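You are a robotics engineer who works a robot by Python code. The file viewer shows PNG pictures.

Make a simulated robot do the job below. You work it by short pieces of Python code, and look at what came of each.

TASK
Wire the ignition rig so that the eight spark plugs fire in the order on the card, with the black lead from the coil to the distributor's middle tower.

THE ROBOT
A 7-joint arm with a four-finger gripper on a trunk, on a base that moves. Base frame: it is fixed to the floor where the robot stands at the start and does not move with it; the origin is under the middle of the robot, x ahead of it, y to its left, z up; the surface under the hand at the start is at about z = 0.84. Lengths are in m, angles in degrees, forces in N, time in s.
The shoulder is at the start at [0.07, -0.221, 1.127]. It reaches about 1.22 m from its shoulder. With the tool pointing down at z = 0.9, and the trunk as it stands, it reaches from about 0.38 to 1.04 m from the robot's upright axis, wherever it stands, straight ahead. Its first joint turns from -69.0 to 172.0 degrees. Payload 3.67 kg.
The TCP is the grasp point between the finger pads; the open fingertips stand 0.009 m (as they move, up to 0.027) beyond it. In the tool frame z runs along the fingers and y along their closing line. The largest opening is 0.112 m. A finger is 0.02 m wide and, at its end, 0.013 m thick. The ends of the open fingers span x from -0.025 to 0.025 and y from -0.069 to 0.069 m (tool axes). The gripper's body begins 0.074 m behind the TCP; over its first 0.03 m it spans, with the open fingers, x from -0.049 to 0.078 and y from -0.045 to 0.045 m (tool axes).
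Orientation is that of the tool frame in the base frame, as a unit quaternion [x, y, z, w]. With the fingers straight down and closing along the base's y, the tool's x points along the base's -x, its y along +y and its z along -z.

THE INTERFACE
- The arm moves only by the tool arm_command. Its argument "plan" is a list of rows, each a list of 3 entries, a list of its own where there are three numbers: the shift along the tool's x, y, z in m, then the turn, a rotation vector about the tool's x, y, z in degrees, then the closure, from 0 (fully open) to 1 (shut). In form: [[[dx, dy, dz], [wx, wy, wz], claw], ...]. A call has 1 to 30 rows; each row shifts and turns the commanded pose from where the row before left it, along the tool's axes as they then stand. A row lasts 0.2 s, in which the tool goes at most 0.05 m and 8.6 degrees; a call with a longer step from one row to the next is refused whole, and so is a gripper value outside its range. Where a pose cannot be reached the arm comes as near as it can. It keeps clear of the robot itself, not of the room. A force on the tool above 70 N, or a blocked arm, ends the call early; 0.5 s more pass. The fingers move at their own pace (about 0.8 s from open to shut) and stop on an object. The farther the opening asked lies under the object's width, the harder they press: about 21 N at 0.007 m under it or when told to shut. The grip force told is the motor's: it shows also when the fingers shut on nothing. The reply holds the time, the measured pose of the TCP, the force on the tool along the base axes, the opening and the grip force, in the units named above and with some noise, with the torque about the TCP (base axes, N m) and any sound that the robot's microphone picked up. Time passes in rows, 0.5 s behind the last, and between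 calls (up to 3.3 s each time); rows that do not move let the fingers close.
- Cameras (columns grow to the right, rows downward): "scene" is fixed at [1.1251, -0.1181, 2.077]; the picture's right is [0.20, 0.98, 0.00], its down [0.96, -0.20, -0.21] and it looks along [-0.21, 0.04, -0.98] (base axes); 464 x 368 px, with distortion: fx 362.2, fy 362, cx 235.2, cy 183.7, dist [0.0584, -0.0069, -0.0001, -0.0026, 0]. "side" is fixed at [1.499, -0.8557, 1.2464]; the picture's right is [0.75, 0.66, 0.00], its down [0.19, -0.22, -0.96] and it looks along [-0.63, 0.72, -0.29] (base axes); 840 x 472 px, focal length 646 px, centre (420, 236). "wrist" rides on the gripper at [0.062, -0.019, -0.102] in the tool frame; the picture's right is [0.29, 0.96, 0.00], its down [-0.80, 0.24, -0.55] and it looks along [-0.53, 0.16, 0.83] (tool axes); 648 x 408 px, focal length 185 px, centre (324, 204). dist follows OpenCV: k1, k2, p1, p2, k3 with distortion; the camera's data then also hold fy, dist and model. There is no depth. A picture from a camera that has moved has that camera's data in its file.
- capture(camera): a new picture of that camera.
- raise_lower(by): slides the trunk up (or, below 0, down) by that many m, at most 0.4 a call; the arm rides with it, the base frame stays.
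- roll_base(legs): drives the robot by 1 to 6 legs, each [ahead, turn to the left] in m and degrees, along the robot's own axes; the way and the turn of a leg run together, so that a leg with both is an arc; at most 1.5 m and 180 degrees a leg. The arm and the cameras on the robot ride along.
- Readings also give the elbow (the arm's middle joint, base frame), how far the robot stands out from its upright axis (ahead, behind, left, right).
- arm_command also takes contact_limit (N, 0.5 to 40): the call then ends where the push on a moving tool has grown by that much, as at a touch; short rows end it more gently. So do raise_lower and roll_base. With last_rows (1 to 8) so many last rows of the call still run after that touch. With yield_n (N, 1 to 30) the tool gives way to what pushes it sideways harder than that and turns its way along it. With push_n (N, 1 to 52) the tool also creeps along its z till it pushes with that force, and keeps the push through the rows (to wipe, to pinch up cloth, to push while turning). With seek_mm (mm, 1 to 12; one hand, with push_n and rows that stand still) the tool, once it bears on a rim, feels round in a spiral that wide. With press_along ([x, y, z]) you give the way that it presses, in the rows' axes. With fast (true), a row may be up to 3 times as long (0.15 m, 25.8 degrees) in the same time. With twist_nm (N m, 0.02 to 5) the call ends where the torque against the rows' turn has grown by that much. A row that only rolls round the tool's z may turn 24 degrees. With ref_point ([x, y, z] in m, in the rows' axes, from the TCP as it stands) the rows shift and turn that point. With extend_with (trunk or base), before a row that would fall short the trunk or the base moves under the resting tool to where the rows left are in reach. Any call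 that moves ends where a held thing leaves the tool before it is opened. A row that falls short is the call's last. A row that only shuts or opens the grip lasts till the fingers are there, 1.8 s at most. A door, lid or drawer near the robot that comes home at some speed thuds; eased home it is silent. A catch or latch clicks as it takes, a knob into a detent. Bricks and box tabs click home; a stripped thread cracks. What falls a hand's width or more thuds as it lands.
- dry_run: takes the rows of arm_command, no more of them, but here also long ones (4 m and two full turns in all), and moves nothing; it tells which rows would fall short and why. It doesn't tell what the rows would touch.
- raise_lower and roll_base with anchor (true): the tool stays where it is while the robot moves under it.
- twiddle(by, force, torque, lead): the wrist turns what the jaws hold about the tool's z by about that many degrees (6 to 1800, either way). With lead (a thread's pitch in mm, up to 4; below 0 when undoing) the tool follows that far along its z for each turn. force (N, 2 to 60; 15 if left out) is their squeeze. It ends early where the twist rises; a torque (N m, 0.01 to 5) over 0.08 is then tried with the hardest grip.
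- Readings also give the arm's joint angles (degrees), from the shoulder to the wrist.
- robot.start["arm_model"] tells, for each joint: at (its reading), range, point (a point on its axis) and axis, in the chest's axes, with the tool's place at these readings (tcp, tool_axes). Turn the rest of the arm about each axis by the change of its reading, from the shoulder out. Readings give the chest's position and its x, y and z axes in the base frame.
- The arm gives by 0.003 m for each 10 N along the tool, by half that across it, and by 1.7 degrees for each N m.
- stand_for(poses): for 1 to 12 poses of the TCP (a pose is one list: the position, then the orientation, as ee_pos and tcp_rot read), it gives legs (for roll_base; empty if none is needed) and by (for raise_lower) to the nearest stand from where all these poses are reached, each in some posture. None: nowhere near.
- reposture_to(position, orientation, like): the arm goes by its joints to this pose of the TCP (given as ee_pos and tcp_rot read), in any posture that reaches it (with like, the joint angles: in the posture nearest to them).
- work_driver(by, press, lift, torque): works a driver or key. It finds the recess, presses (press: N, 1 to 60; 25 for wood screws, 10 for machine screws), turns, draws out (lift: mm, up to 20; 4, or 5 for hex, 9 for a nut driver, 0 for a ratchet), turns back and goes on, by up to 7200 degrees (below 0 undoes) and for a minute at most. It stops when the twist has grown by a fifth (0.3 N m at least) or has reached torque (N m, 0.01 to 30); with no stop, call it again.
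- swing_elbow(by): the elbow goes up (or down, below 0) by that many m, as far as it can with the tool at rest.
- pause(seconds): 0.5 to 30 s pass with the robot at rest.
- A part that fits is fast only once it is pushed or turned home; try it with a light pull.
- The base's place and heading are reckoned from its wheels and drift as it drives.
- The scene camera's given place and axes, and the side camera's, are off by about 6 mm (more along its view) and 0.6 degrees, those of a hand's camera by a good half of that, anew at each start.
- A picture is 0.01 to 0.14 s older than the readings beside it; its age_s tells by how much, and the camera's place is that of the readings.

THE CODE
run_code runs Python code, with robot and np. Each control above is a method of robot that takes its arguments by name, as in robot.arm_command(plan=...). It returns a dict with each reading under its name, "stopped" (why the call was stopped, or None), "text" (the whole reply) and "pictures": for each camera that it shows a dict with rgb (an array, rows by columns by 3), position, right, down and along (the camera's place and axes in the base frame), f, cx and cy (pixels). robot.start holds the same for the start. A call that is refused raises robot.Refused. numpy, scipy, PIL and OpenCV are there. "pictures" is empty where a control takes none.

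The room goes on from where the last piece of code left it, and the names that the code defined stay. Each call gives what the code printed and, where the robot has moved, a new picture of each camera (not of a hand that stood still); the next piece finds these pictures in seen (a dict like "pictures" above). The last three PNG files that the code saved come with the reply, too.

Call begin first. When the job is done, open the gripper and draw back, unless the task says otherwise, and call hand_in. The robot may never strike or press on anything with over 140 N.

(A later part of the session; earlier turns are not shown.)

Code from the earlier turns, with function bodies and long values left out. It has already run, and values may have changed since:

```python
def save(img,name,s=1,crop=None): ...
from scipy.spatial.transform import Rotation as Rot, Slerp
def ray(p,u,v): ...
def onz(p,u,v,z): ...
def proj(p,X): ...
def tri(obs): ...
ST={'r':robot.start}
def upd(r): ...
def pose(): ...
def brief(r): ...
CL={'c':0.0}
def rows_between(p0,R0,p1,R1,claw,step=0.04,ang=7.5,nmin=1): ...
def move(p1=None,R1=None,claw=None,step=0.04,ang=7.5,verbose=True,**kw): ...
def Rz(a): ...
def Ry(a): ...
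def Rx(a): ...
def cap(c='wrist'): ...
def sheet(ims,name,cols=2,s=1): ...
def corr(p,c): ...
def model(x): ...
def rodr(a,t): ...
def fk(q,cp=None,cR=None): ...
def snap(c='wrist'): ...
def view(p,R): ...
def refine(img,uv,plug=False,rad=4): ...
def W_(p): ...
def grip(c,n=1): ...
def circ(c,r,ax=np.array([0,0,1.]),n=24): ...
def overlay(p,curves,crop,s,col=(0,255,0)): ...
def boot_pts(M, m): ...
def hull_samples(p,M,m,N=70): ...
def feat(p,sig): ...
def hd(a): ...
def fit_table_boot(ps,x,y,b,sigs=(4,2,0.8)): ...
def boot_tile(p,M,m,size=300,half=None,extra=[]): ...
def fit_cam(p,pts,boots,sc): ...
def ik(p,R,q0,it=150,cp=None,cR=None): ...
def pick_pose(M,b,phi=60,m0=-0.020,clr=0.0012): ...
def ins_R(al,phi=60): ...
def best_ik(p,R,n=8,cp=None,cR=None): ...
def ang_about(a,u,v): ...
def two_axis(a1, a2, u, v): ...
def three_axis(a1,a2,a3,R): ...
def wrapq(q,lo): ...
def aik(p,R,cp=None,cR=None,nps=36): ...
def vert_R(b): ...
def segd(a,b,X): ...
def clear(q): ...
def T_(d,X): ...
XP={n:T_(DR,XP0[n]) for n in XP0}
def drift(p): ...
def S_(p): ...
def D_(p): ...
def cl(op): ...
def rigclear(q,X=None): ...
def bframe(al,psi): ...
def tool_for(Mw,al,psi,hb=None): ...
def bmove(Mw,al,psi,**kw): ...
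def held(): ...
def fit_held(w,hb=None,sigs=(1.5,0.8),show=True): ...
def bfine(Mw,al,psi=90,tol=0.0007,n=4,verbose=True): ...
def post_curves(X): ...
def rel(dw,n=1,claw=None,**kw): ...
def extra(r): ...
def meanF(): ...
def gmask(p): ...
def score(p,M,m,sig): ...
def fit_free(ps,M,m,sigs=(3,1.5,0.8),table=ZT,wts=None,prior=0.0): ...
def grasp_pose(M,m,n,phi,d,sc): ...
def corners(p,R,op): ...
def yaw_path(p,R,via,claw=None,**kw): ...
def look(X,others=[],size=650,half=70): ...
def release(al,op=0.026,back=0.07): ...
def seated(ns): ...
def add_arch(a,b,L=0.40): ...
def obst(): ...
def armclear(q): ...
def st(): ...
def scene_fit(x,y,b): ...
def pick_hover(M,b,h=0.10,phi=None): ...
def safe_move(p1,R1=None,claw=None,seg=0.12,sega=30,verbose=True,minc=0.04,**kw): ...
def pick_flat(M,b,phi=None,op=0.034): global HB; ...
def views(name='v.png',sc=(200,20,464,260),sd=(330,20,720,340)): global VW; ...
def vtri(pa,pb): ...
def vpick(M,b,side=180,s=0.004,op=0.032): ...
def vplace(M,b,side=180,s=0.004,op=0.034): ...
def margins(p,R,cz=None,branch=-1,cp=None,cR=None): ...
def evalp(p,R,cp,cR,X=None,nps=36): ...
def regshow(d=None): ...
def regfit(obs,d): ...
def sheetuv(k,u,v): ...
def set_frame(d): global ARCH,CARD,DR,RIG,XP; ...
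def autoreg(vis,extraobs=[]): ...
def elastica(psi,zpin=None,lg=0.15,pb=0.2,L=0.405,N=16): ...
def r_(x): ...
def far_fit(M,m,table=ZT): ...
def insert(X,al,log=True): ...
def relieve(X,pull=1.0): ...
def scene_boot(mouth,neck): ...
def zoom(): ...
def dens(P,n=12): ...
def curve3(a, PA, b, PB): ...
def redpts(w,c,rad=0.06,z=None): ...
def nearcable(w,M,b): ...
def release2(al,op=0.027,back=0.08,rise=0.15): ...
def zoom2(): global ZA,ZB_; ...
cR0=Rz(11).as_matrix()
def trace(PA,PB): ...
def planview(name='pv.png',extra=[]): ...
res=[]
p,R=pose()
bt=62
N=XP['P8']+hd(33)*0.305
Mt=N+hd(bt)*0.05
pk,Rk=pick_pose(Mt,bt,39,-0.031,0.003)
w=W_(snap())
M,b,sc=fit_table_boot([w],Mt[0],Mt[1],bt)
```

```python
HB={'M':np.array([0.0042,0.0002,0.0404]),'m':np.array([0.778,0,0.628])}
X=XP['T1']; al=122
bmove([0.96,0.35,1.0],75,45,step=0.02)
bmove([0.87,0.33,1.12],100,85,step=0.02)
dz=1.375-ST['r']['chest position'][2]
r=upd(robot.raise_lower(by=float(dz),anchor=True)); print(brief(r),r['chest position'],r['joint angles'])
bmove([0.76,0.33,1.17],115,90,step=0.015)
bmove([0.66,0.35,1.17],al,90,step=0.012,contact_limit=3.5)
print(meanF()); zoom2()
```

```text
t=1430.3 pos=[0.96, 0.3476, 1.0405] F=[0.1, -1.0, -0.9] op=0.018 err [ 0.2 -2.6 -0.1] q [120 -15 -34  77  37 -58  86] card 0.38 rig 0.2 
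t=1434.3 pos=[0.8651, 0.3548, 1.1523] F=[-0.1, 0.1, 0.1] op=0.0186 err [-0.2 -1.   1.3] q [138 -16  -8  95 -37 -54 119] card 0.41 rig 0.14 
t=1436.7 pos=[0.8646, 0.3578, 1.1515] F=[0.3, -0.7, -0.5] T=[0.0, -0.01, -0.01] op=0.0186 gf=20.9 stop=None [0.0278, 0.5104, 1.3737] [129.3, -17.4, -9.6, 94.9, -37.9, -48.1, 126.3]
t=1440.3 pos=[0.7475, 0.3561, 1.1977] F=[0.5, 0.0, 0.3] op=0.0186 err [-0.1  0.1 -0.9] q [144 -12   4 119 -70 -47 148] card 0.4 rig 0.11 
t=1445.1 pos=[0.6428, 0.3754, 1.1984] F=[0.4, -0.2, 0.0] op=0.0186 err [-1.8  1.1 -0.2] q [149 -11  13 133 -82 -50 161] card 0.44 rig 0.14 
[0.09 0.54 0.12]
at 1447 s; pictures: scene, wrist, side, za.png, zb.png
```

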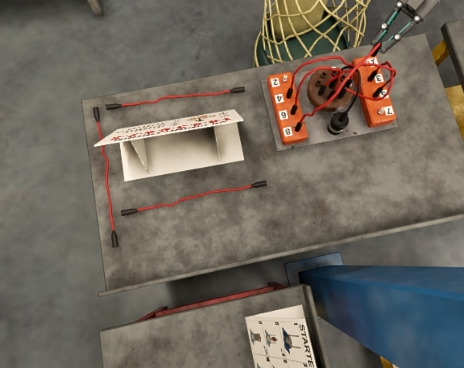

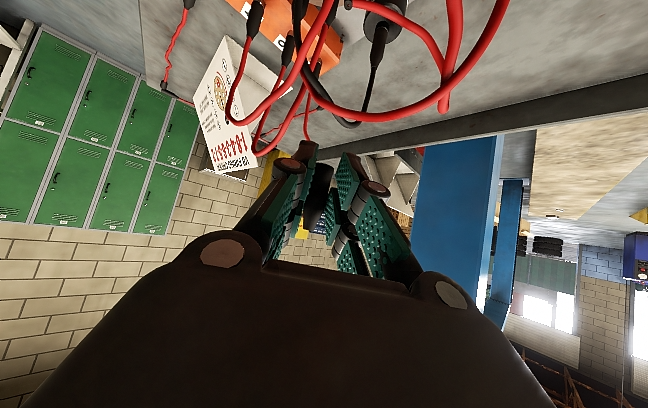

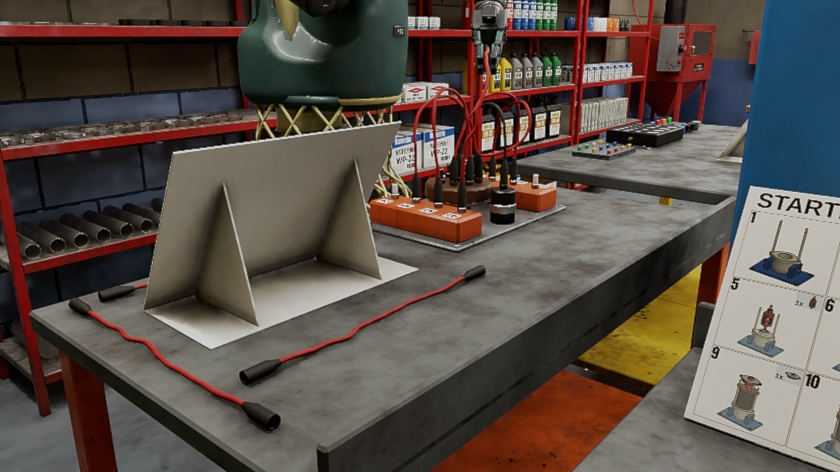

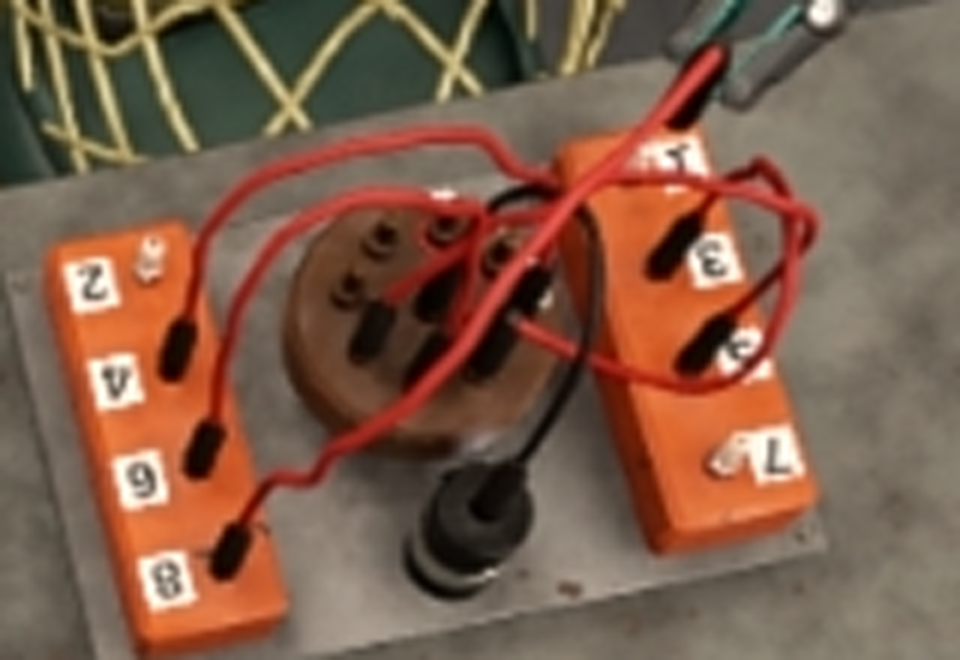

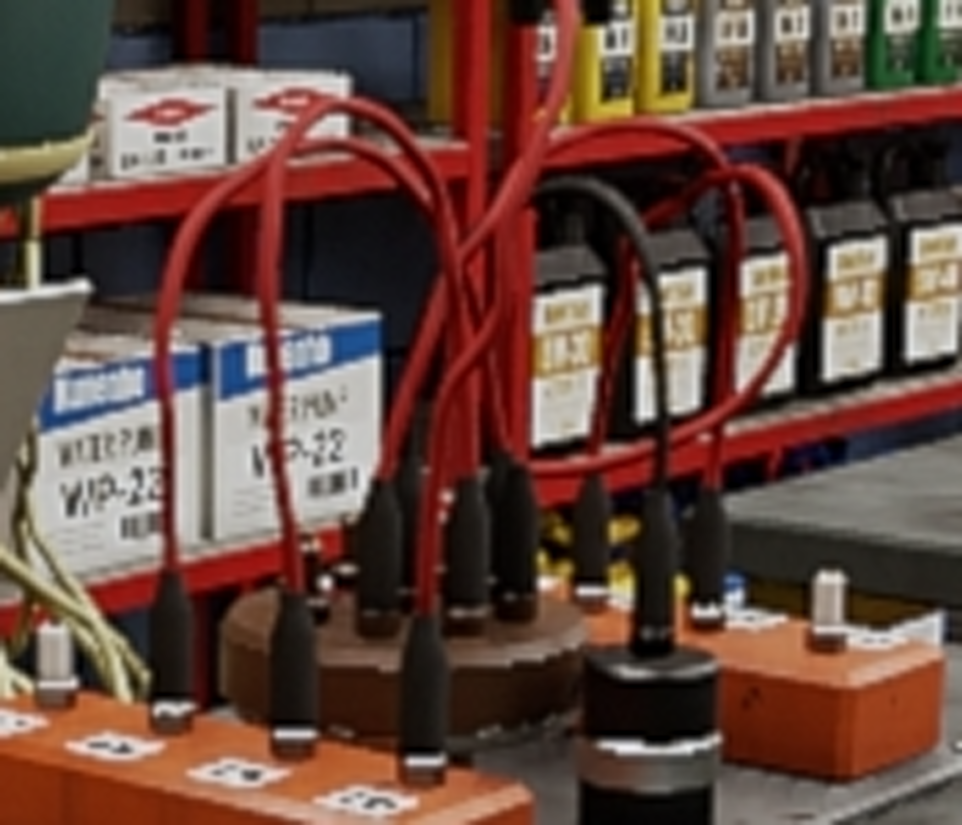

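```python
print([j['range'] for j in robot.start['arm_model']['joints']] if 'joints' in robot.start['arm_model'] else robot.start['arm_model'])
q=ST['r']['joint angles']
WP=[[0.595,0.375,1.14],[0.588,0.375,1.06],[0.589,0.372,0.985],X+[0,0,0.009],X-[0,0,0.023]]
for Mw in WP:
    p,R=tool_for(Mw,al,90); q,e,pts=ik(p,R,q); print(np.round(q),round(e,4),round(armclear(q),3),evalp(p,R,ST['r']['chest position'],cR0,nps=72)[1:])
```

```text
{'at': [160.15, -2.83, 9.9, 100.96, -0.84, -59.01, 10.7], 'range': [[-66.0, 170.0], [-23.0, 147.0], [-147.0, 147.0], [2.0, 144.0], [-164.0, 164.0], [-115.0, 115.0], [-172.0, 172.0]], 'point': [[0.0698, -0.1359, 0.0001], [0.0698, -0.2212, 0.0001], [0.1227, -0.2135, 0.1467], [0.2799, -0.1892, 0.4761], [0.4279, -0.1618, 0.4284], [0.7029, -0.1099, 0.2604], [0.7029, -0.1099, 0.2054]], 'axis': [[0.0, -1.0, 0.0002], [0.9406, -0.0001, -0.3395], [0.339, 0.0495, 0.9395], [-0.1781, 0.9839, 0.0124], [0.8425, 0.159, -0.5148], [0.1856, -0.9826, 0.0002], [0.0003, -0.0002, -1.0]], 'slides': [False, False, False, False, False, False, False], 'tcp': [0.7029, -0.1099, 0.0389], 'tool_axes': [[-1.0, 0.0001, -0.0003], [0.0001, 1.0, -0.0002], [0.0003, -0.0002, -1.0]]}
[148. -15.  19. 138. -81. -50. 170.] 0.0001 0.162 (np.float64(5.9213253573242355), np.float64(0.2532347649652232), array([147.2048, -12.254 ,  20.0777, 138.0787,  97.8282,  52.7546,  -8.959 ]))
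[140. -23.  14. 134. -79. -43. 172.] 0.0237 0.11 (np.float64(7.681984549052061), np.float64(0.20186767498208508), array([136.0781, -15.07  ,  18.1337, 136.318 ,  90.5986,  53.1831,   2.862 ]))
[130. -23.  11. 128. -79. -44. 172.] 0.0469 0.057 (np.float64(11.448581715997136), np.float64(0.15560921762975488), array([122.8976,  -8.3148,  19.1712, 132.5514,  82.1641,  63.5625,   9.5324]))
[127. -23.   8. 127. -80. -42. 172.] 0.0503 0.031 (np.float64(12.453397927917393), np.float64(0.13036579919462543), array([120.8209,  -6.5017,  16.7526, 131.5466,  78.7765,  63.6118,   9.9711]))
[123. -23.   7. 124. -80. -42. 172.] 0.0575 0.013 (np.float64(14.625321249712954), np.float64(0.11575664685789235), array([116.7489,  -7.0875,  15.7664, 129.3747,  77.1131,  63.9896,  12.0166]))
at 1447 s; pictures: none, as the robot has not moved
```

```python
cp=np.array(ST['r']['chest position']); cR=np.array(ST['r']['chest axes']).T
for a_ in [112,122,132,142,152]:
    print('alpha',a_)
    for Mw in [WP[0],WP[1],WP[3],WP[4]]:
        p,R=tool_for(Mw,a_,90); o=[a for a in aik(p,R,cp,cR,144) if a[1][5]<0 and a[1][6]>0 and a[2][2]>1.25]
        print('  ',[(round(a[0],1),np.round(a[1]).astype(int).tolist(),np.round(a[2],2).tolist()) for a in o[:1]])
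```

```text
alpha 112
   [(np.float64(6.2), [148, -17, 17, 134, -68, -50, 165], [0.4, 0.52, 1.77])]
   []
   []
   []
alpha 122
   [(np.float64(2.5), [149, -19, 17, 138, -79, -46, 169], [0.38, 0.53, 1.78])]
   []
   [(np.float64(0.8), [92, 35, 54, 132, -122, -114, 171], [0.63, 0.12, 1.36])]
   [(np.float64(0.9), [88, 35, 53, 129, -125, -113, 171], [0.63, 0.12, 1.34])]
alpha 132
   [(np.float64(1.6), [133, 17, 36, 142, -101, -86, 170], [0.55, 0.25, 1.7])]
   [(np.float64(3.1), [106, 31, 50, 140, -116, -110, 169], [0.63, 0.15, 1.48])]
   [(np.float64(4.8), [95, 34, 48, 135, -129, -110, 167], [0.63, 0.13, 1.39])]
   [(np.float64(4.6), [92, 34, 47, 133, -132, -110, 167], [0.63, 0.13, 1.36])]
alpha 142
   []
   []
   [(np.float64(5.0), [102, 30, 38, 139, -134, -103, 167], [0.63, 0.16, 1.44])]
   [(np.float64(7.4), [95, 33, 41, 137, -139, -106, 164], [0.63, 0.13, 1.39])]
alpha 152
   []
   []
   [(np.float64(1.8), [109, 23, 27, 142, -141, -94, 169], [0.64, 0.21, 1.5])]
   [(np.float64(4.3), [102, 27, 29, 140, -145, -98, 167], [0.64, 0.18, 1.44])]
at 1447 s; pictures: none, as the robot has not moved
```

```python
def straight_pose(pt,q6=-7):
    q=np.array(ST['r']['joint angles'],float); R=pose()[1]
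    for i in range(25):
        q,e,_=ik(np.array(pt),R,q); qq=q.copy(); qq[5]=q[5]+(q6-q[5])*0.5; R=Rot.from_matrix(fk(qq)[1])
    q,e,pts=ik(np.array(pt),R,q); return R,q,e
pt=np.array([0.70,0.32,1.225])
Rs,qs,e=straight_pose(pt); print(np.round(qs),e,Rs.as_matrix().round(2))
Nk=lambda p,R:p+R.apply(HB['M']-HB['m']*0.054)
print('neck dist',np.linalg.norm(Nk(pt,Rs)-XP['P8']-[0,0,0.031]),Nk(pt,Rs),Rs.apply(HB['m']))
```

```text
[163.  38.  -4. 133. -93.  -7. 123.] 0.00016118674319931566 [[-0.7   0.56  0.45]
 [ 0.71  0.6   0.37]
 [-0.06  0.58 -0.82]]
neck dist 0.28902826941225274 [0.7294 0.2956 1.222 ] [-0.2639  0.7868 -0.5576]
at 1447 s; pictures: none, as the robot has not moved
```

```python
from scipy.optimize import least_squares
LO=np.array([-66,-23,-147,2,-164,-115,-172.]); HI=np.array([170,147,147,144,164,115,172.])
def neckq(q):
    p,R,pts,_=fk(q); return p+R@(HB['M']-HB['m']*0.054)
def flip_plan(Ns,qref4,q5_end=None):
    q0=np.array(ST['r']['joint angles'],float); out=[q0]; n=len(Ns)
    s5=180 if q0[4]<0 else -180; s7=-180 if q0[6]>0 else 180
    for i,N in enumerate(Ns):
        s=(i+1)/n; wq=np.array([q0[4]+s5*s,q0[5]*(1-2*s),q0[6]+s7*s])
        f=lambda a:np.r_[(neckq(np.r_[a,wq])-N)*1000,(a-np.array(qref4))*0.05]
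        a=least_squares(f,np.clip(out[-1][:4],LO[:4]+9,HI[:4]-9),bounds=(LO[:4]+8,HI[:4]-8)).x; out.append(np.r_[a,wq])
    return out
def flip_check(Q,anchor):
    for a,b_ in zip(Q[:-1],Q[1:]):
        d=[];z=[];c=[]
        for s in np.linspace(0,1,11):
            q=a+(b_-a)*s; p,R,pts,_=fk(q); d.append(np.linalg.norm(neckq(q)-anchor)); z.append(min((p+R@np.array(v))[2] for v in [HB['M'],[0.025,0.03,0.027],[0.025,-0.03,0.027],[-0.025,0.03,0.027],[-0.025,-0.03,0.027],[0.085,-0.02,-0.1]])); c.append(min(armclear(q),clear(q)))
        p,R,_,_=fk(b_); print(np.round(b_),'maxd',round(max(d),3),'minz',round(min(z),3),'clear',round(min(c),3),'z axis',R[:,2].round(2),'x axis',R[:,0].round(2))
Q=flip_plan([[0.73,0.33,1.23],[0.77,0.31,1.235],[0.74,0.32,1.23],[0.68,0.345,1.225]],[145,0,10,125])
flip_check(Q,XP['P8']+[0,0,0.031])
```

```text
[155.   0.   1. 123. -37. -25. 116.] maxd 0.328 minz 1.16 clear 0.135 z axis [ 0.23 -0.2  -0.95] x axis [-0.28  0.92 -0.26]
[156.   2.  -7. 127.   8.  -0.  72.] maxd 0.313 minz 1.183 clear 0.17 z axis [ 0.49  0.01 -0.87] x axis [-0.23  0.97 -0.12]
[154.   0.   1. 134.  53.  25.  26.] maxd 0.317 minz 1.175 clear 0.144 z axis [ 0.61 -0.2  -0.76] x axis [-0.18  0.9  -0.39]
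[150.  -2.  14. 131.  98.  49. -18.] maxd 0.322 minz 1.164 clear 0.135 z axis [ 0.38 -0.58 -0.72] x axis [-0.28  0.67 -0.69]
at 1447 s; pictures: none, as the robot has not moved
```

```python
def run_q(Q):
    for q in Q[1:]:
        p,R,_,_=fk(q)
        r=upd(robot.reposture_to(position=list(map(float,p)),orientation=list(map(float,Rot.from_matrix(R).as_quat())),like=list(map(float,q))))
        print(brief(r),np.round(r['joint angles']),r['chest position'][2],extra(r))
        if r['stopped'] or np.abs(np.array(r['joint angles'])-q).max()>45: print(r['text']); raise RuntimeError('posture')
run_q(Q[:2])
```

```text
t=1449.5 pos=[0.7181, 0.3662, 1.2269] F=[0.5, 0.0, -0.2] T=[0.04, 0.0, -0.01] op=0.0186 gf=21.1 stop=None [155.  -1.  -0. 123. -34. -24. 114.] 1.373 []
at 1449 s; pictures: scene, wrist, side
```

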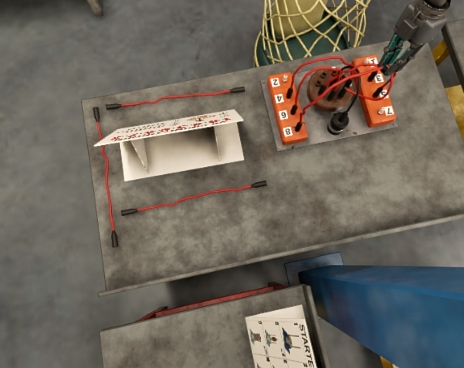

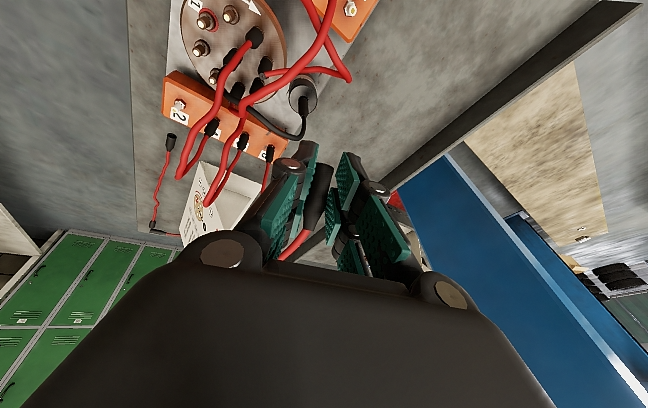

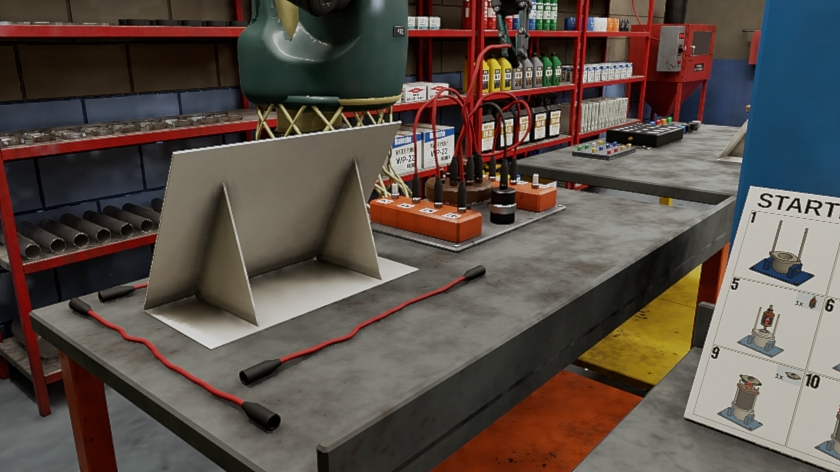

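```python
Q2=[np.array(ST['r']['joint angles']),Q[3],Q[4]]
flip_check(Q2,XP['P8']+[0,0,0.031])
run_q(Q2)
```

```text
[154.   0.   1. 134.  53.  25.  26.] maxd 0.334 minz 1.173 clear 0.144 z axis [ 0.61 -0.2  -0.76] x axis [-0.18  0.9  -0.39]
[150.  -2.  14. 131.  98.  49. -18.] maxd 0.322 minz 1.164 clear 0.135 z axis [ 0.38 -0.58 -0.72] x axis [-0.28  0.67 -0.69]
Traceback (most recent call last):
  File "code151", line 3, in <module>
    run_q(Q2)
    ~~~~~^^^^
  File "code150", line 4, in run_q
    r=upd(robot.reposture_to(position=list(map(float,p)),orientation=list(map(float,Rot.from_matrix(R).as_quat())),like=list(map(float,q))))
          ~~~~~~~~~~~~~~~~~~^^^^^^^^^^^^^^^^^^^^^^^^^^^^^^^^^^^^^^^^^^^^^^^^^^^^^^^^^^^^^^^^^^^^^^^^^^^^^^^^^^^^^^^^^^^^^^^^^^^^^^^^^^^^^^^
Refused: it found no way there; nothing moved
at 1449 s; pictures: scene, wrist, side
```

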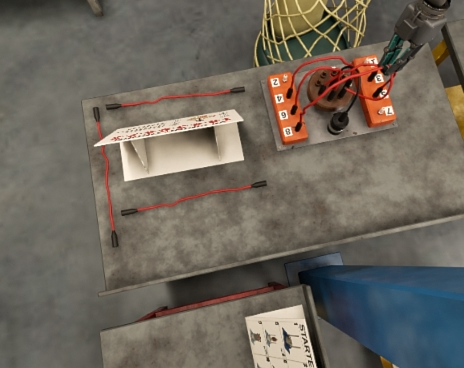

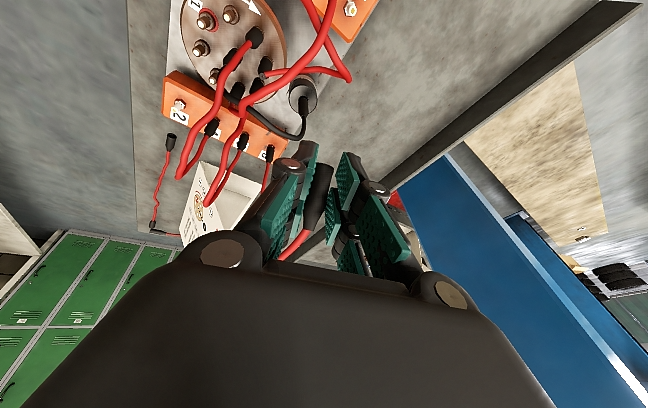

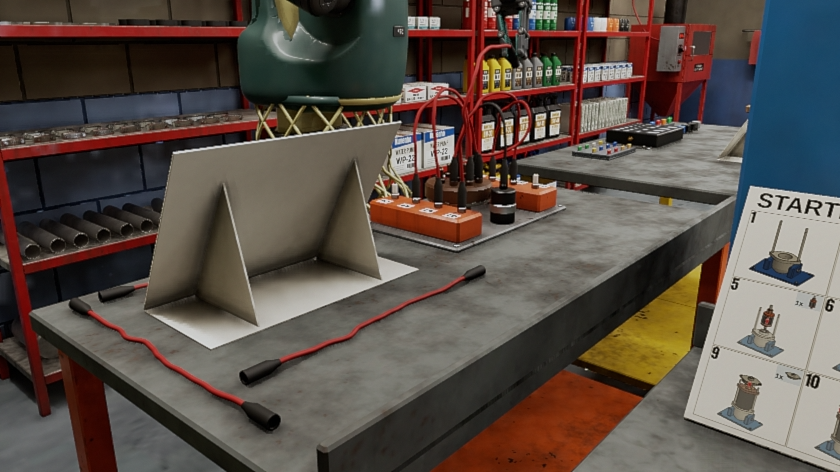

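```python
def arm_for(wq,N,qref4,q4max=128):
    f=lambda a:np.r_[(neckq(np.r_[a,wq])-N)*1000,(a-np.array(qref4))*0.05]
    hi=HI[:4]-8; hi[3]=q4max
    a=least_squares(f,np.clip(np.array(qref4,float),LO[:4]+9,hi-1),bounds=(LO[:4]+8,hi)).x; return np.r_[a,wq]
q0=np.array(ST['r']['joint angles'])
Q3=[q0,arm_for([-10,-8,90],[0.79,0.32,1.225],[150,0,0,120]),arm_for([10,10,70],[0.81,0.31,1.22],[150,0,0,120]),arm_for([55,30,25],[0.80,0.31,1.215],[148,0,5,122]),arm_for([95,50,-15],[0.74,0.32,1.215],[145,-2,10,122])]
flip_check(Q3,XP['P8']+[0,0,0.031])
run_q(Q3)
```

```text
[153.   1.  -6. 121. -10.  -8.  90.] maxd 0.312 minz 1.183 clear 0.171 z axis [ 0.4  -0.01 -0.91] x axis [-0.24  0.96 -0.12]
[151.   2.  -6. 125.  10.  10.  70.] maxd 0.308 minz 1.176 clear 0.158 z axis [ 0.59 -0.01 -0.8 ] x axis [-0.2   0.97 -0.16]
[148.   1.   1. 126.  55.  30.  25.] maxd 0.31 minz 1.156 clear 0.125 z axis [ 0.65 -0.27 -0.71] x axis [-0.1   0.9  -0.43]
[145.  -2.   9. 124.  95.  50. -15.] maxd 0.299 minz 1.151 clear 0.108 z axis [ 0.4  -0.62 -0.68] x axis [-0.16  0.68 -0.72]
t=1450.9 pos=[0.777, 0.3561, 1.2258] F=[-0.5, -0.5, 0.2] T=[0.06, 0.0, -0.01] op=0.0186 gf=20.8 stop=None [153.   1.  -6. 121. -10.  -8.  89.] 1.3732 []
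t=1452.2 pos=[0.7985, 0.3459, 1.2193] F=[0.3, 0.9, -0.4] T=[-0.01, -0.02, -0.01] op=0.0179 gf=20.6 stop=None [151.   2.  -6. 125.  12.  10.  67.] 1.3747 []
t=1454.3 pos=[0.7901, 0.3476, 1.2041] F=[-0.6, -0.7, -0.6] T=[0.01, 0.0, -0.01] op=0.0185 gf=20.6 stop=None [148.   1.   1. 126.  55.  30.  26.] 1.3744 []
t=1456.3 pos=[0.7294, 0.3507, 1.1937] F=[-0.1, 0.4, -0.8] T=[0.01, 0.01, -0.02] op=0.0185 gf=20.9 stop=None [145.  -1.  10. 124.  94.  51. -14.] 1.3748 []
at 1456 s; pictures: scene, wrist, side
```

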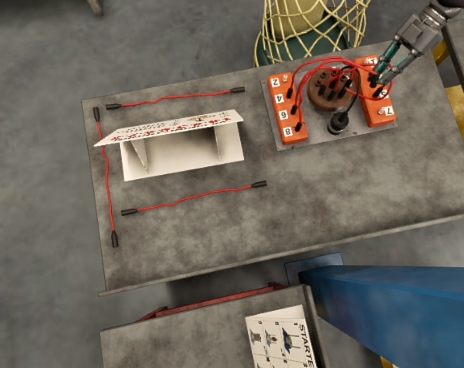

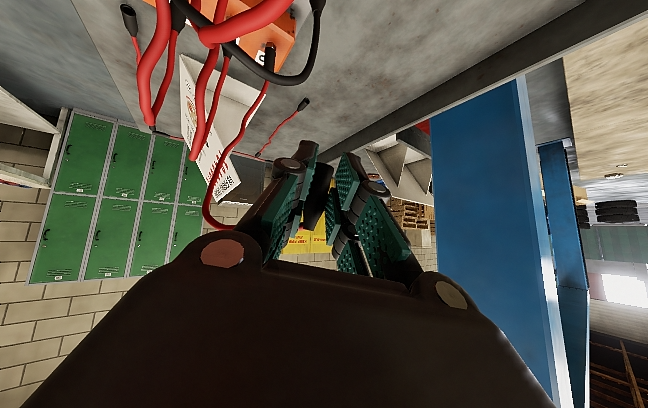

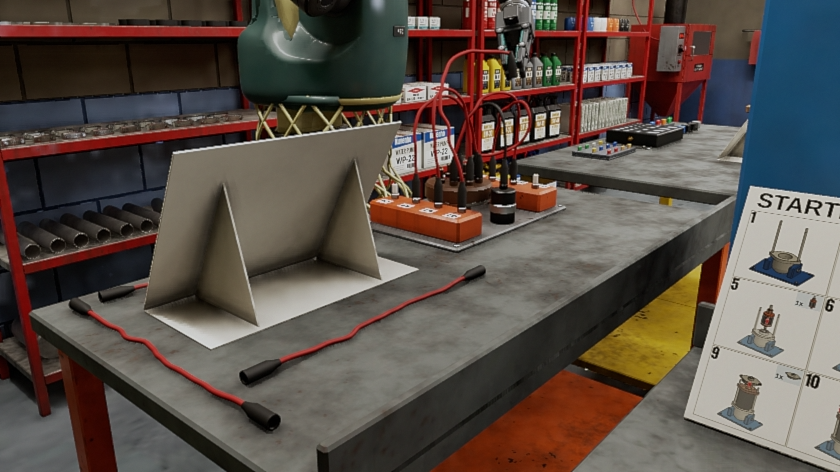

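```python
def dry(poses):
    p0,R0=pose(); rows=[]
    for p,R in poses:
        rows.append([list(map(float,R0.inv().apply(p-p0))),list(map(float,np.degrees((R0.inv()*R).as_rotvec()))),CL['c']]); p0,R0=p,R
    r=robot.dry_run(plan=rows); print(r['text'][:700])
WPS=[([0.67,0.345,1.165],118),([0.603,0.378,1.135],115),([0.592,0.378,1.06],118),([0.589,0.372,0.985],122),(X+[0,0,0.009],122),(X-[0,0,0.023],122)]
dry([tool_for(m_,a_,90) for m_,a_ in WPS])
q=ST['r']['joint angles']
for m_,a_ in WPS:
    q,e,pts=ik(*tool_for(m_,a_,90),q); print(np.round(q),round(e,4),round(armclear(q),3))
```

```text
every row is in reach
[146.  -5.  15. 130.  99.  56. -19.] 0.0001 0.125
[144. -10.  20. 134. 104.  57. -11.] 0.0001 0.15
[136. -15.  18. 134.  96.  53.   0.] 0.0001 0.106
[126. -20.  13. 132.  86.  51.  11.] 0.0001 0.07
[124. -19.  10. 131.  82.  50.  13.] 0.0 0.05
[119. -20.   9. 129.  81.  50.  15.] 0.0 0.04
at 1458 s; pictures: scene, wrist, side
```

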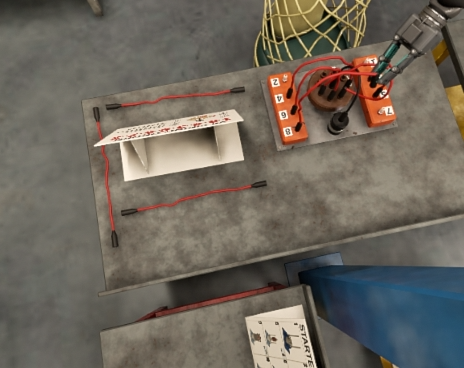

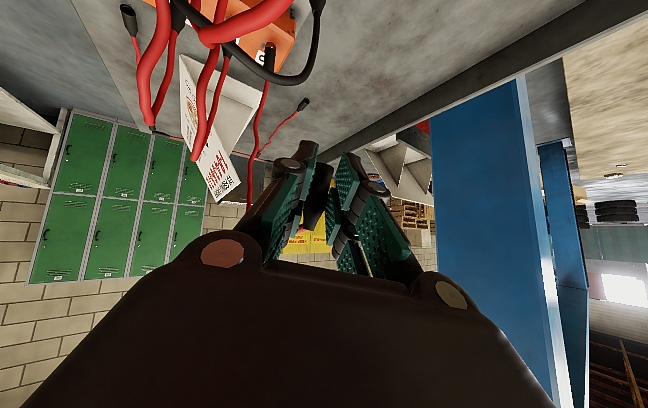

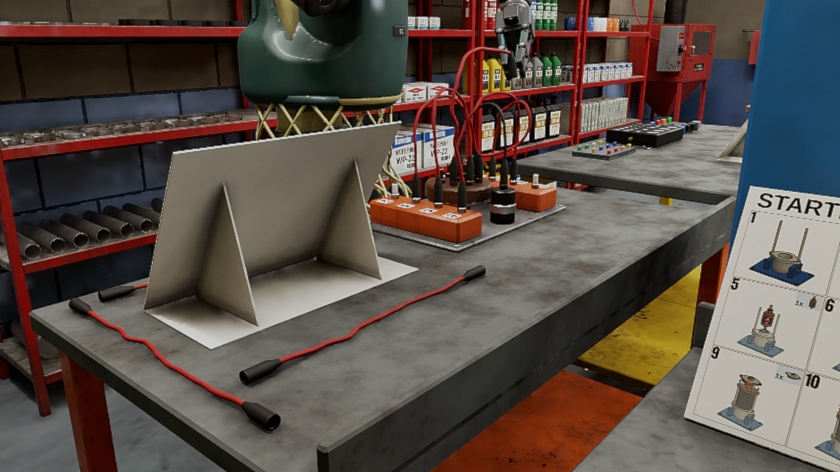

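```python
for m_,a_ in WPS[:3]:
    bmove(m_,a_,90,step=0.012,contact_limit=3.5)
print(meanF()); zoom2()
```

```text
t=1461.4 pos=[0.6575, 0.3712, 1.1944] F=[-0.5, 0.5, 0.0] op=0.0185 err [1.2 0.9 0.8] q [146  -5  15 130  99  56 -19] card 0.43 rig 0.13 
t=1465.0 pos=[0.5891, 0.4042, 1.1616] F=[0.1, -0.4, -0.3] op=0.0185 err [-1.5  0.2 -2. ] q [144 -10  20 134 104  57 -10] card 0.47 rig 0.15 
t=1468.5 pos=[0.578, 0.4024, 1.089] F=[-1.1, 0.7, 0.5] op=0.0185 err [-0.3 -0.9  0.4] q [134  -9  20 134  93  59   1] card 0.46 rig 0.11 
[-0.26 -0.12 -0.45]
at 1470 s; pictures: scene, wrist, side, za.png, zb.png
```

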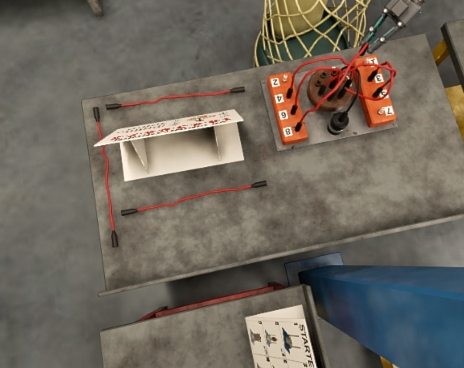

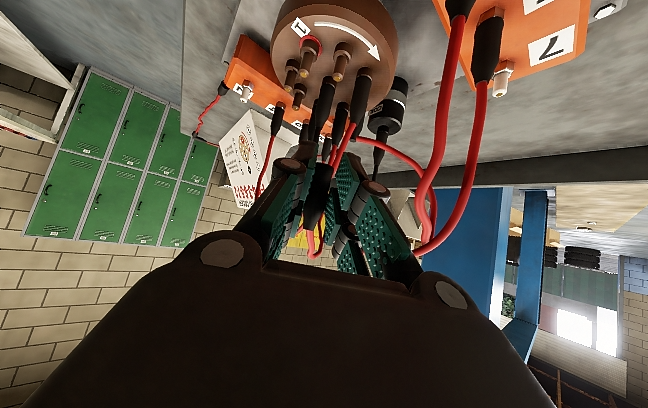

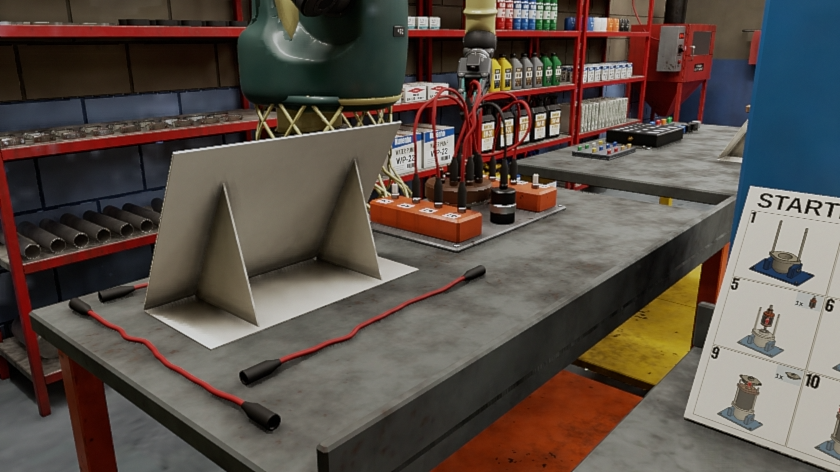

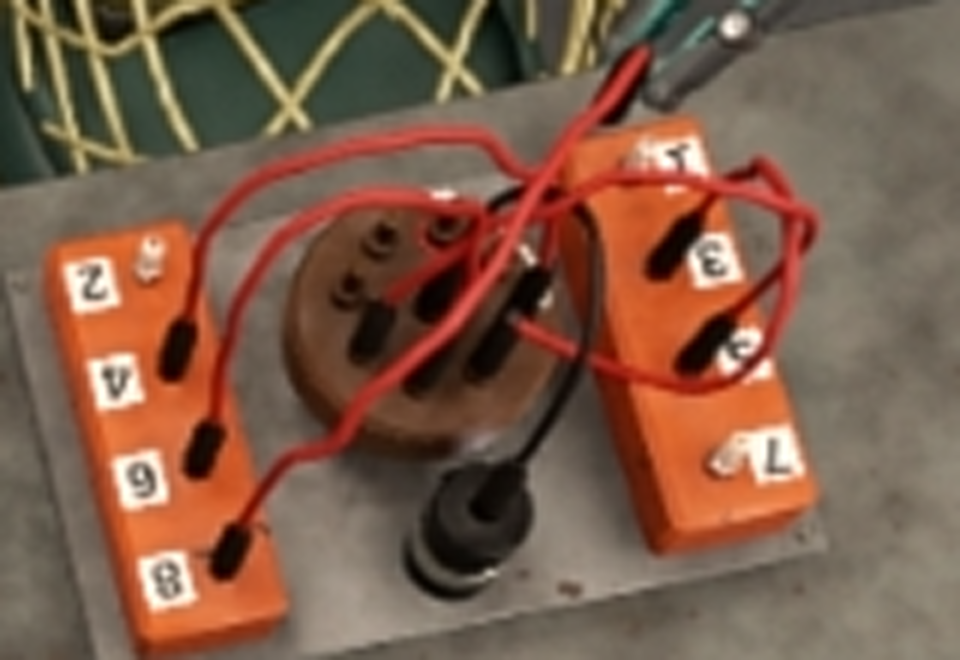

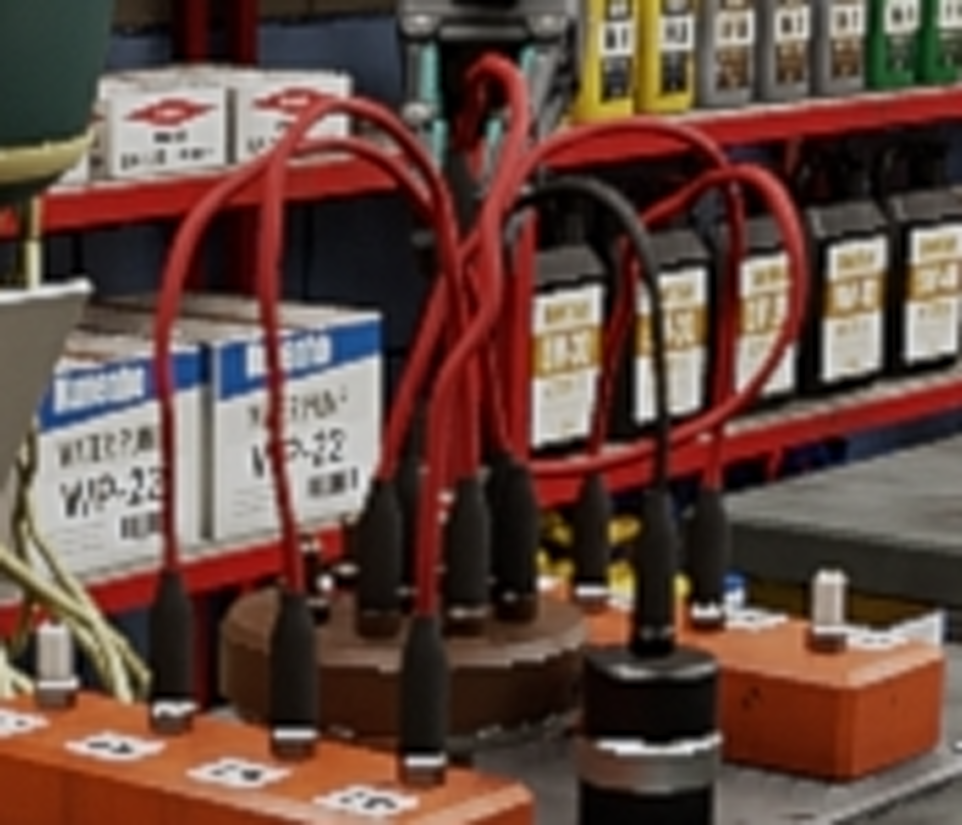

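```python
al=124
p,R=tool_for([0.590,0.371,0.985],al,90); r=move(p,R,step=0.010,contact_limit=3.5)
p,R=tool_for(X+[0,0,0.009],al,90); r=move(p,R,step=0.005,contact_limit=3.5)
bfine(X+[0,0,0.009],al)
w=look(X,['T0','T7']); Mf,mf=fit_held(w); print(meanF(),ST['r']['joint angles'])
```

```text
t=1473.5 pos=[0.5734, 0.3954, 1.0165] F=[-0.2, 1.4, -0.1] T=[0.03, -0.01, 0.0] op=0.0185 gf=21.1 stop=None err [-0.3  0.6  2.9] 0.25
t=1475.2 pos=[0.5876, 0.3739, 0.996] F=[-0.3, 0.2, -0.3] T=[-0.02, 0.02, 0.01] op=0.0185 gf=20.7 stop=None err [ 2.4 -3.2 -2. ] 0.25
fine 3 [0.1 0.7 0. ] [ 0.0009 -0.0023 -0.9998]
held fit [ 0.4439 -1.0887 -1.0231  1.6991  0.2396] [ 0.0051 -0.0008  0.0388] [0.7964 0.0042 0.6048] 0.37
[-0.12  0.27 -0.2 ] [121.3, -9.3, 15.1, 132.0, 77.5, 61.0, 11.1]
at 1481 s; pictures: scene, wrist, side, a.png
```

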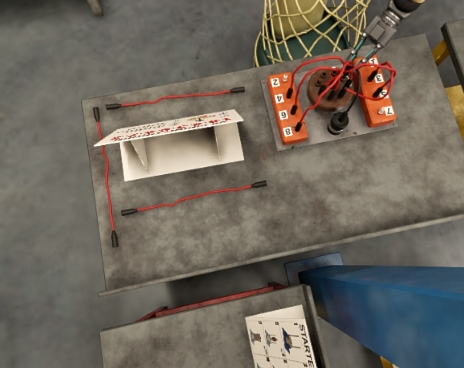

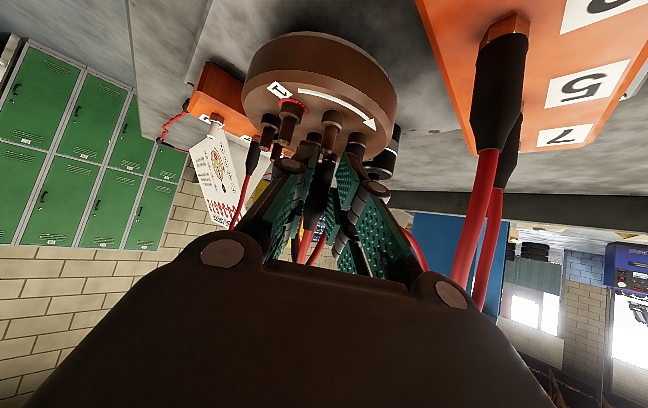

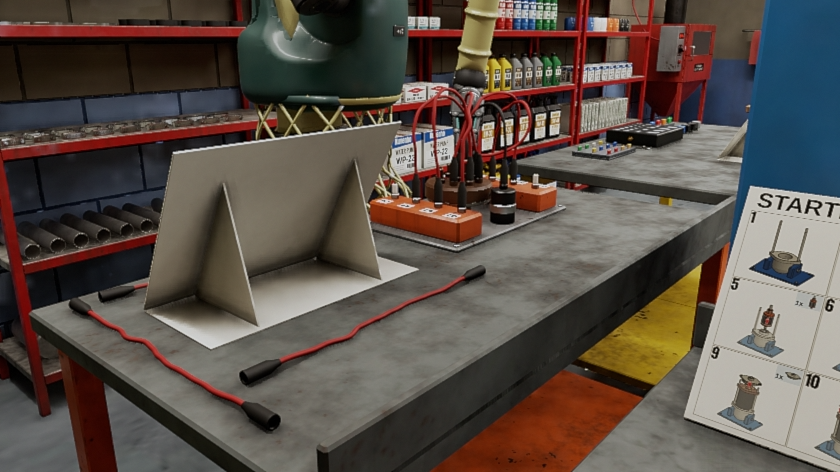

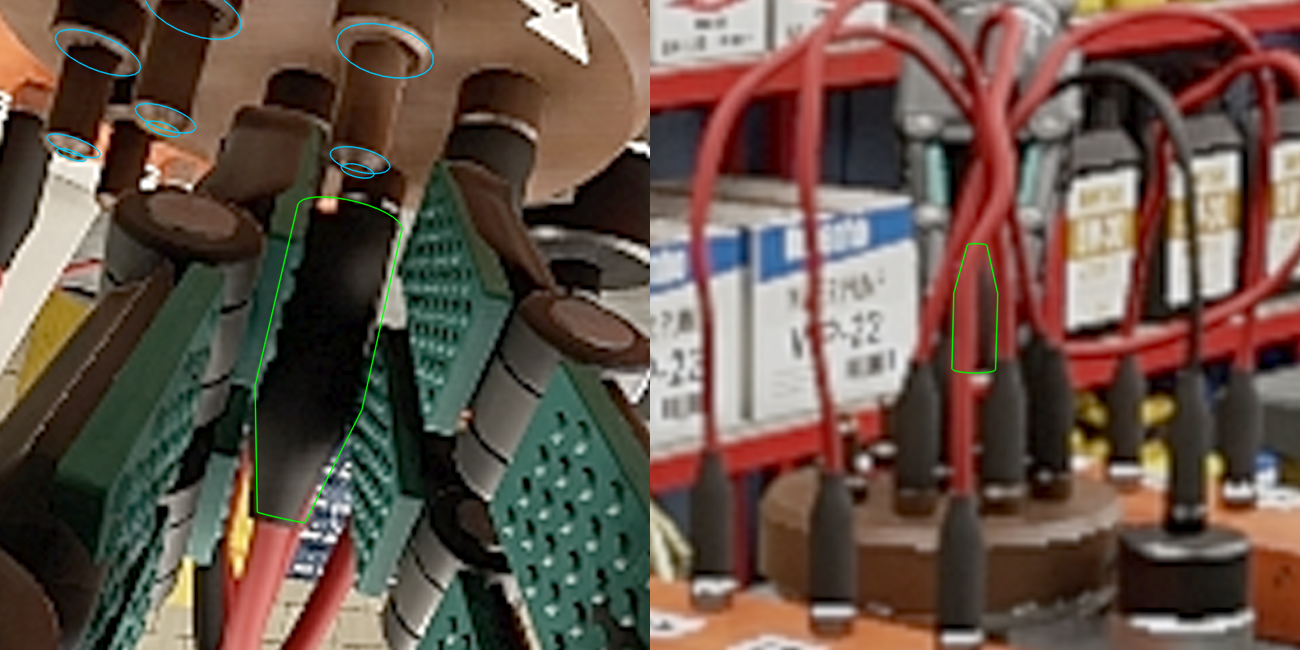

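```python
HB={'M':np.array([0.0042,-0.0007,0.0392]),'m':np.array([0.783,0,0.622])}
bfine(X+[0,0,0.006],al)
ok=insert(X,al)
if ok: relieve(X)
w=look(X,['T0','T7'])
```

```text
fine 1 [0.  0.2 0.1] [ 0.0035  0.0037 -1.    ]
[ 0.  -1.1  3.8] [ 0.1 -0.1  0.5] 0.0185
[-0.3  1.3 -0.9] [0.3 0.1 0.5] 0.0185
[-0.7  0.4 -1.6] [-0.9  0.2  4.9] 0.0185
[-1.3  2.  -2.4] [-3.1  0.9 11. ] 0.0185
[-2.9  1.2 -2.9] [-2.6  0.4 12.4] 0.0185
blocked early
snapped False []
at 1489 s; pictures: scene, wrist, side, a.png
```

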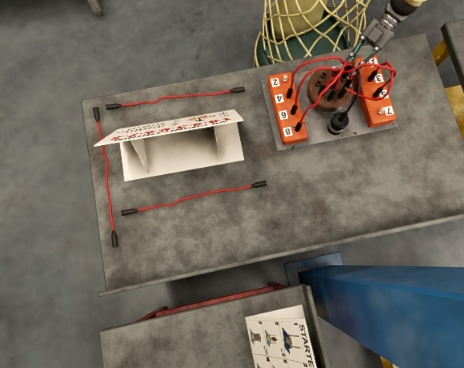

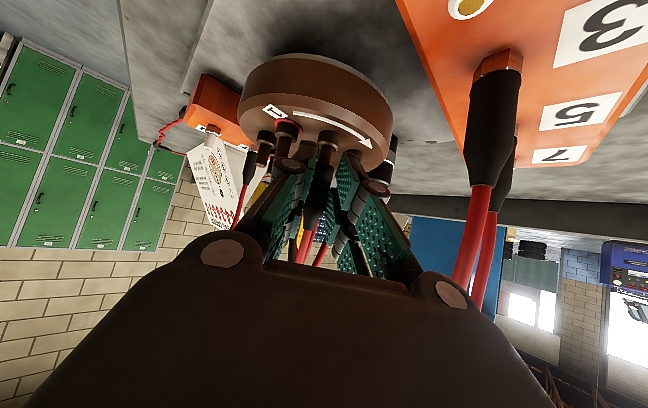

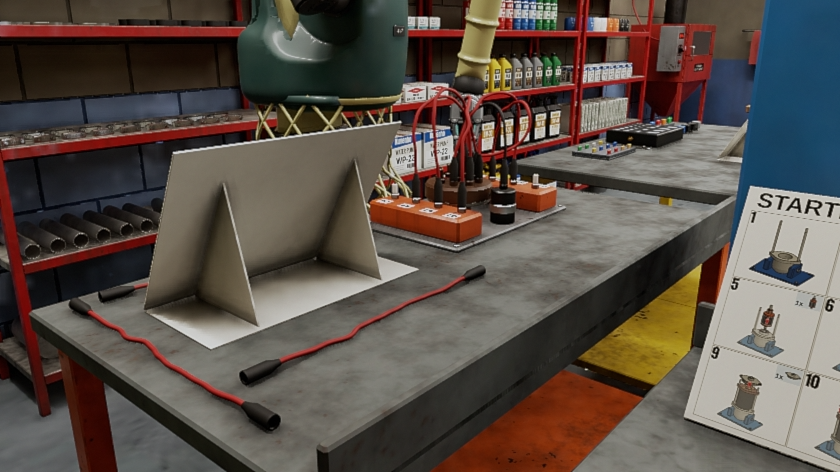

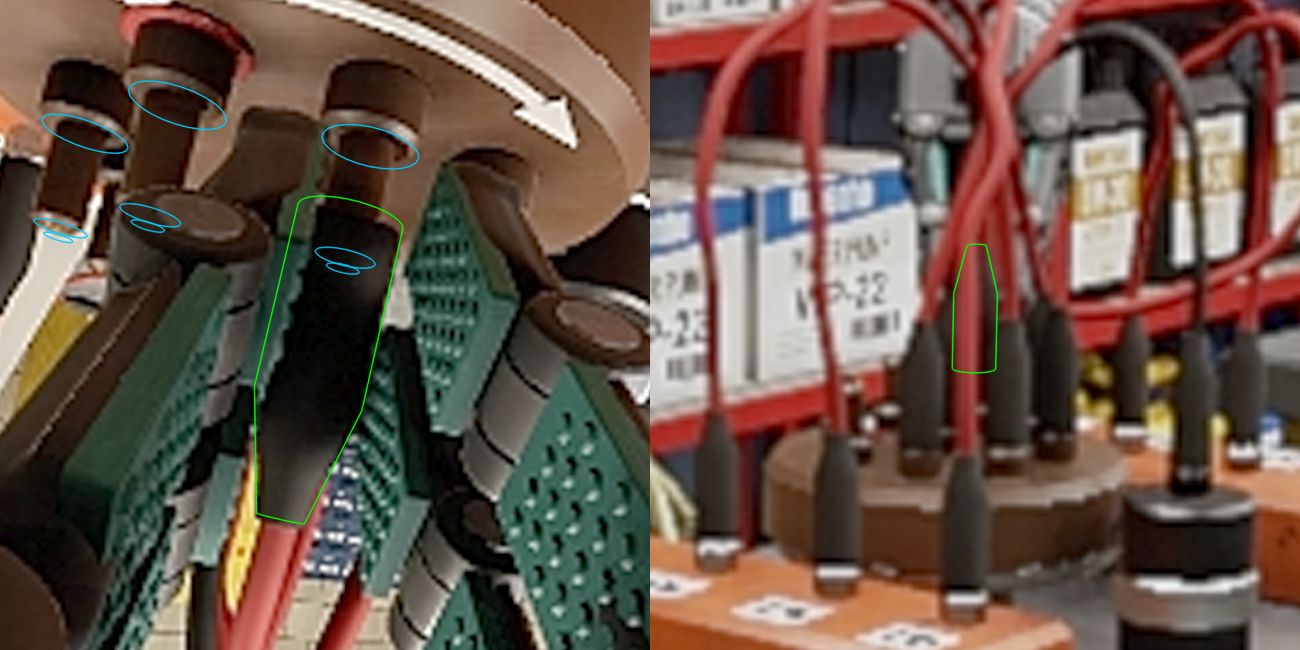

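```python
rel([0,0,0.010],2); 
def probe(X,off,al,fmax=3.5,dmax=0.008):
    Xo=X+np.array([off[0],off[1],0])/1000
    bfine(Xo+[0,0,0.005],al,verbose=False); F0=meanF()
    for i in range(9):
        e=Xo-held()[0]
        rel([e[0]*0.4,e[1]*0.4,-0.0018],1,contact_limit=6); F=meanF()-F0; d=(held()[0]-X)*1000
        if F[2]>fmax or -d[2]>dmax*1000: break
    print('probe',off,np.round(d,1),np.round(F,1)); ok=-d[2]>dmax*1000*0.8
    if not ok: rel([0,0,0.007],2)
    return ok,Xo
ok,Xo=probe(X,(-2.3,1.5),al)
w=look(X,['T0','T7'])
```

```text
probe (-2.3, 1.5) [-2.3  1.9 -8.3] [0.1 0.8 3.3]
at 1502 s; pictures: scene, wrist, side, a.png
```

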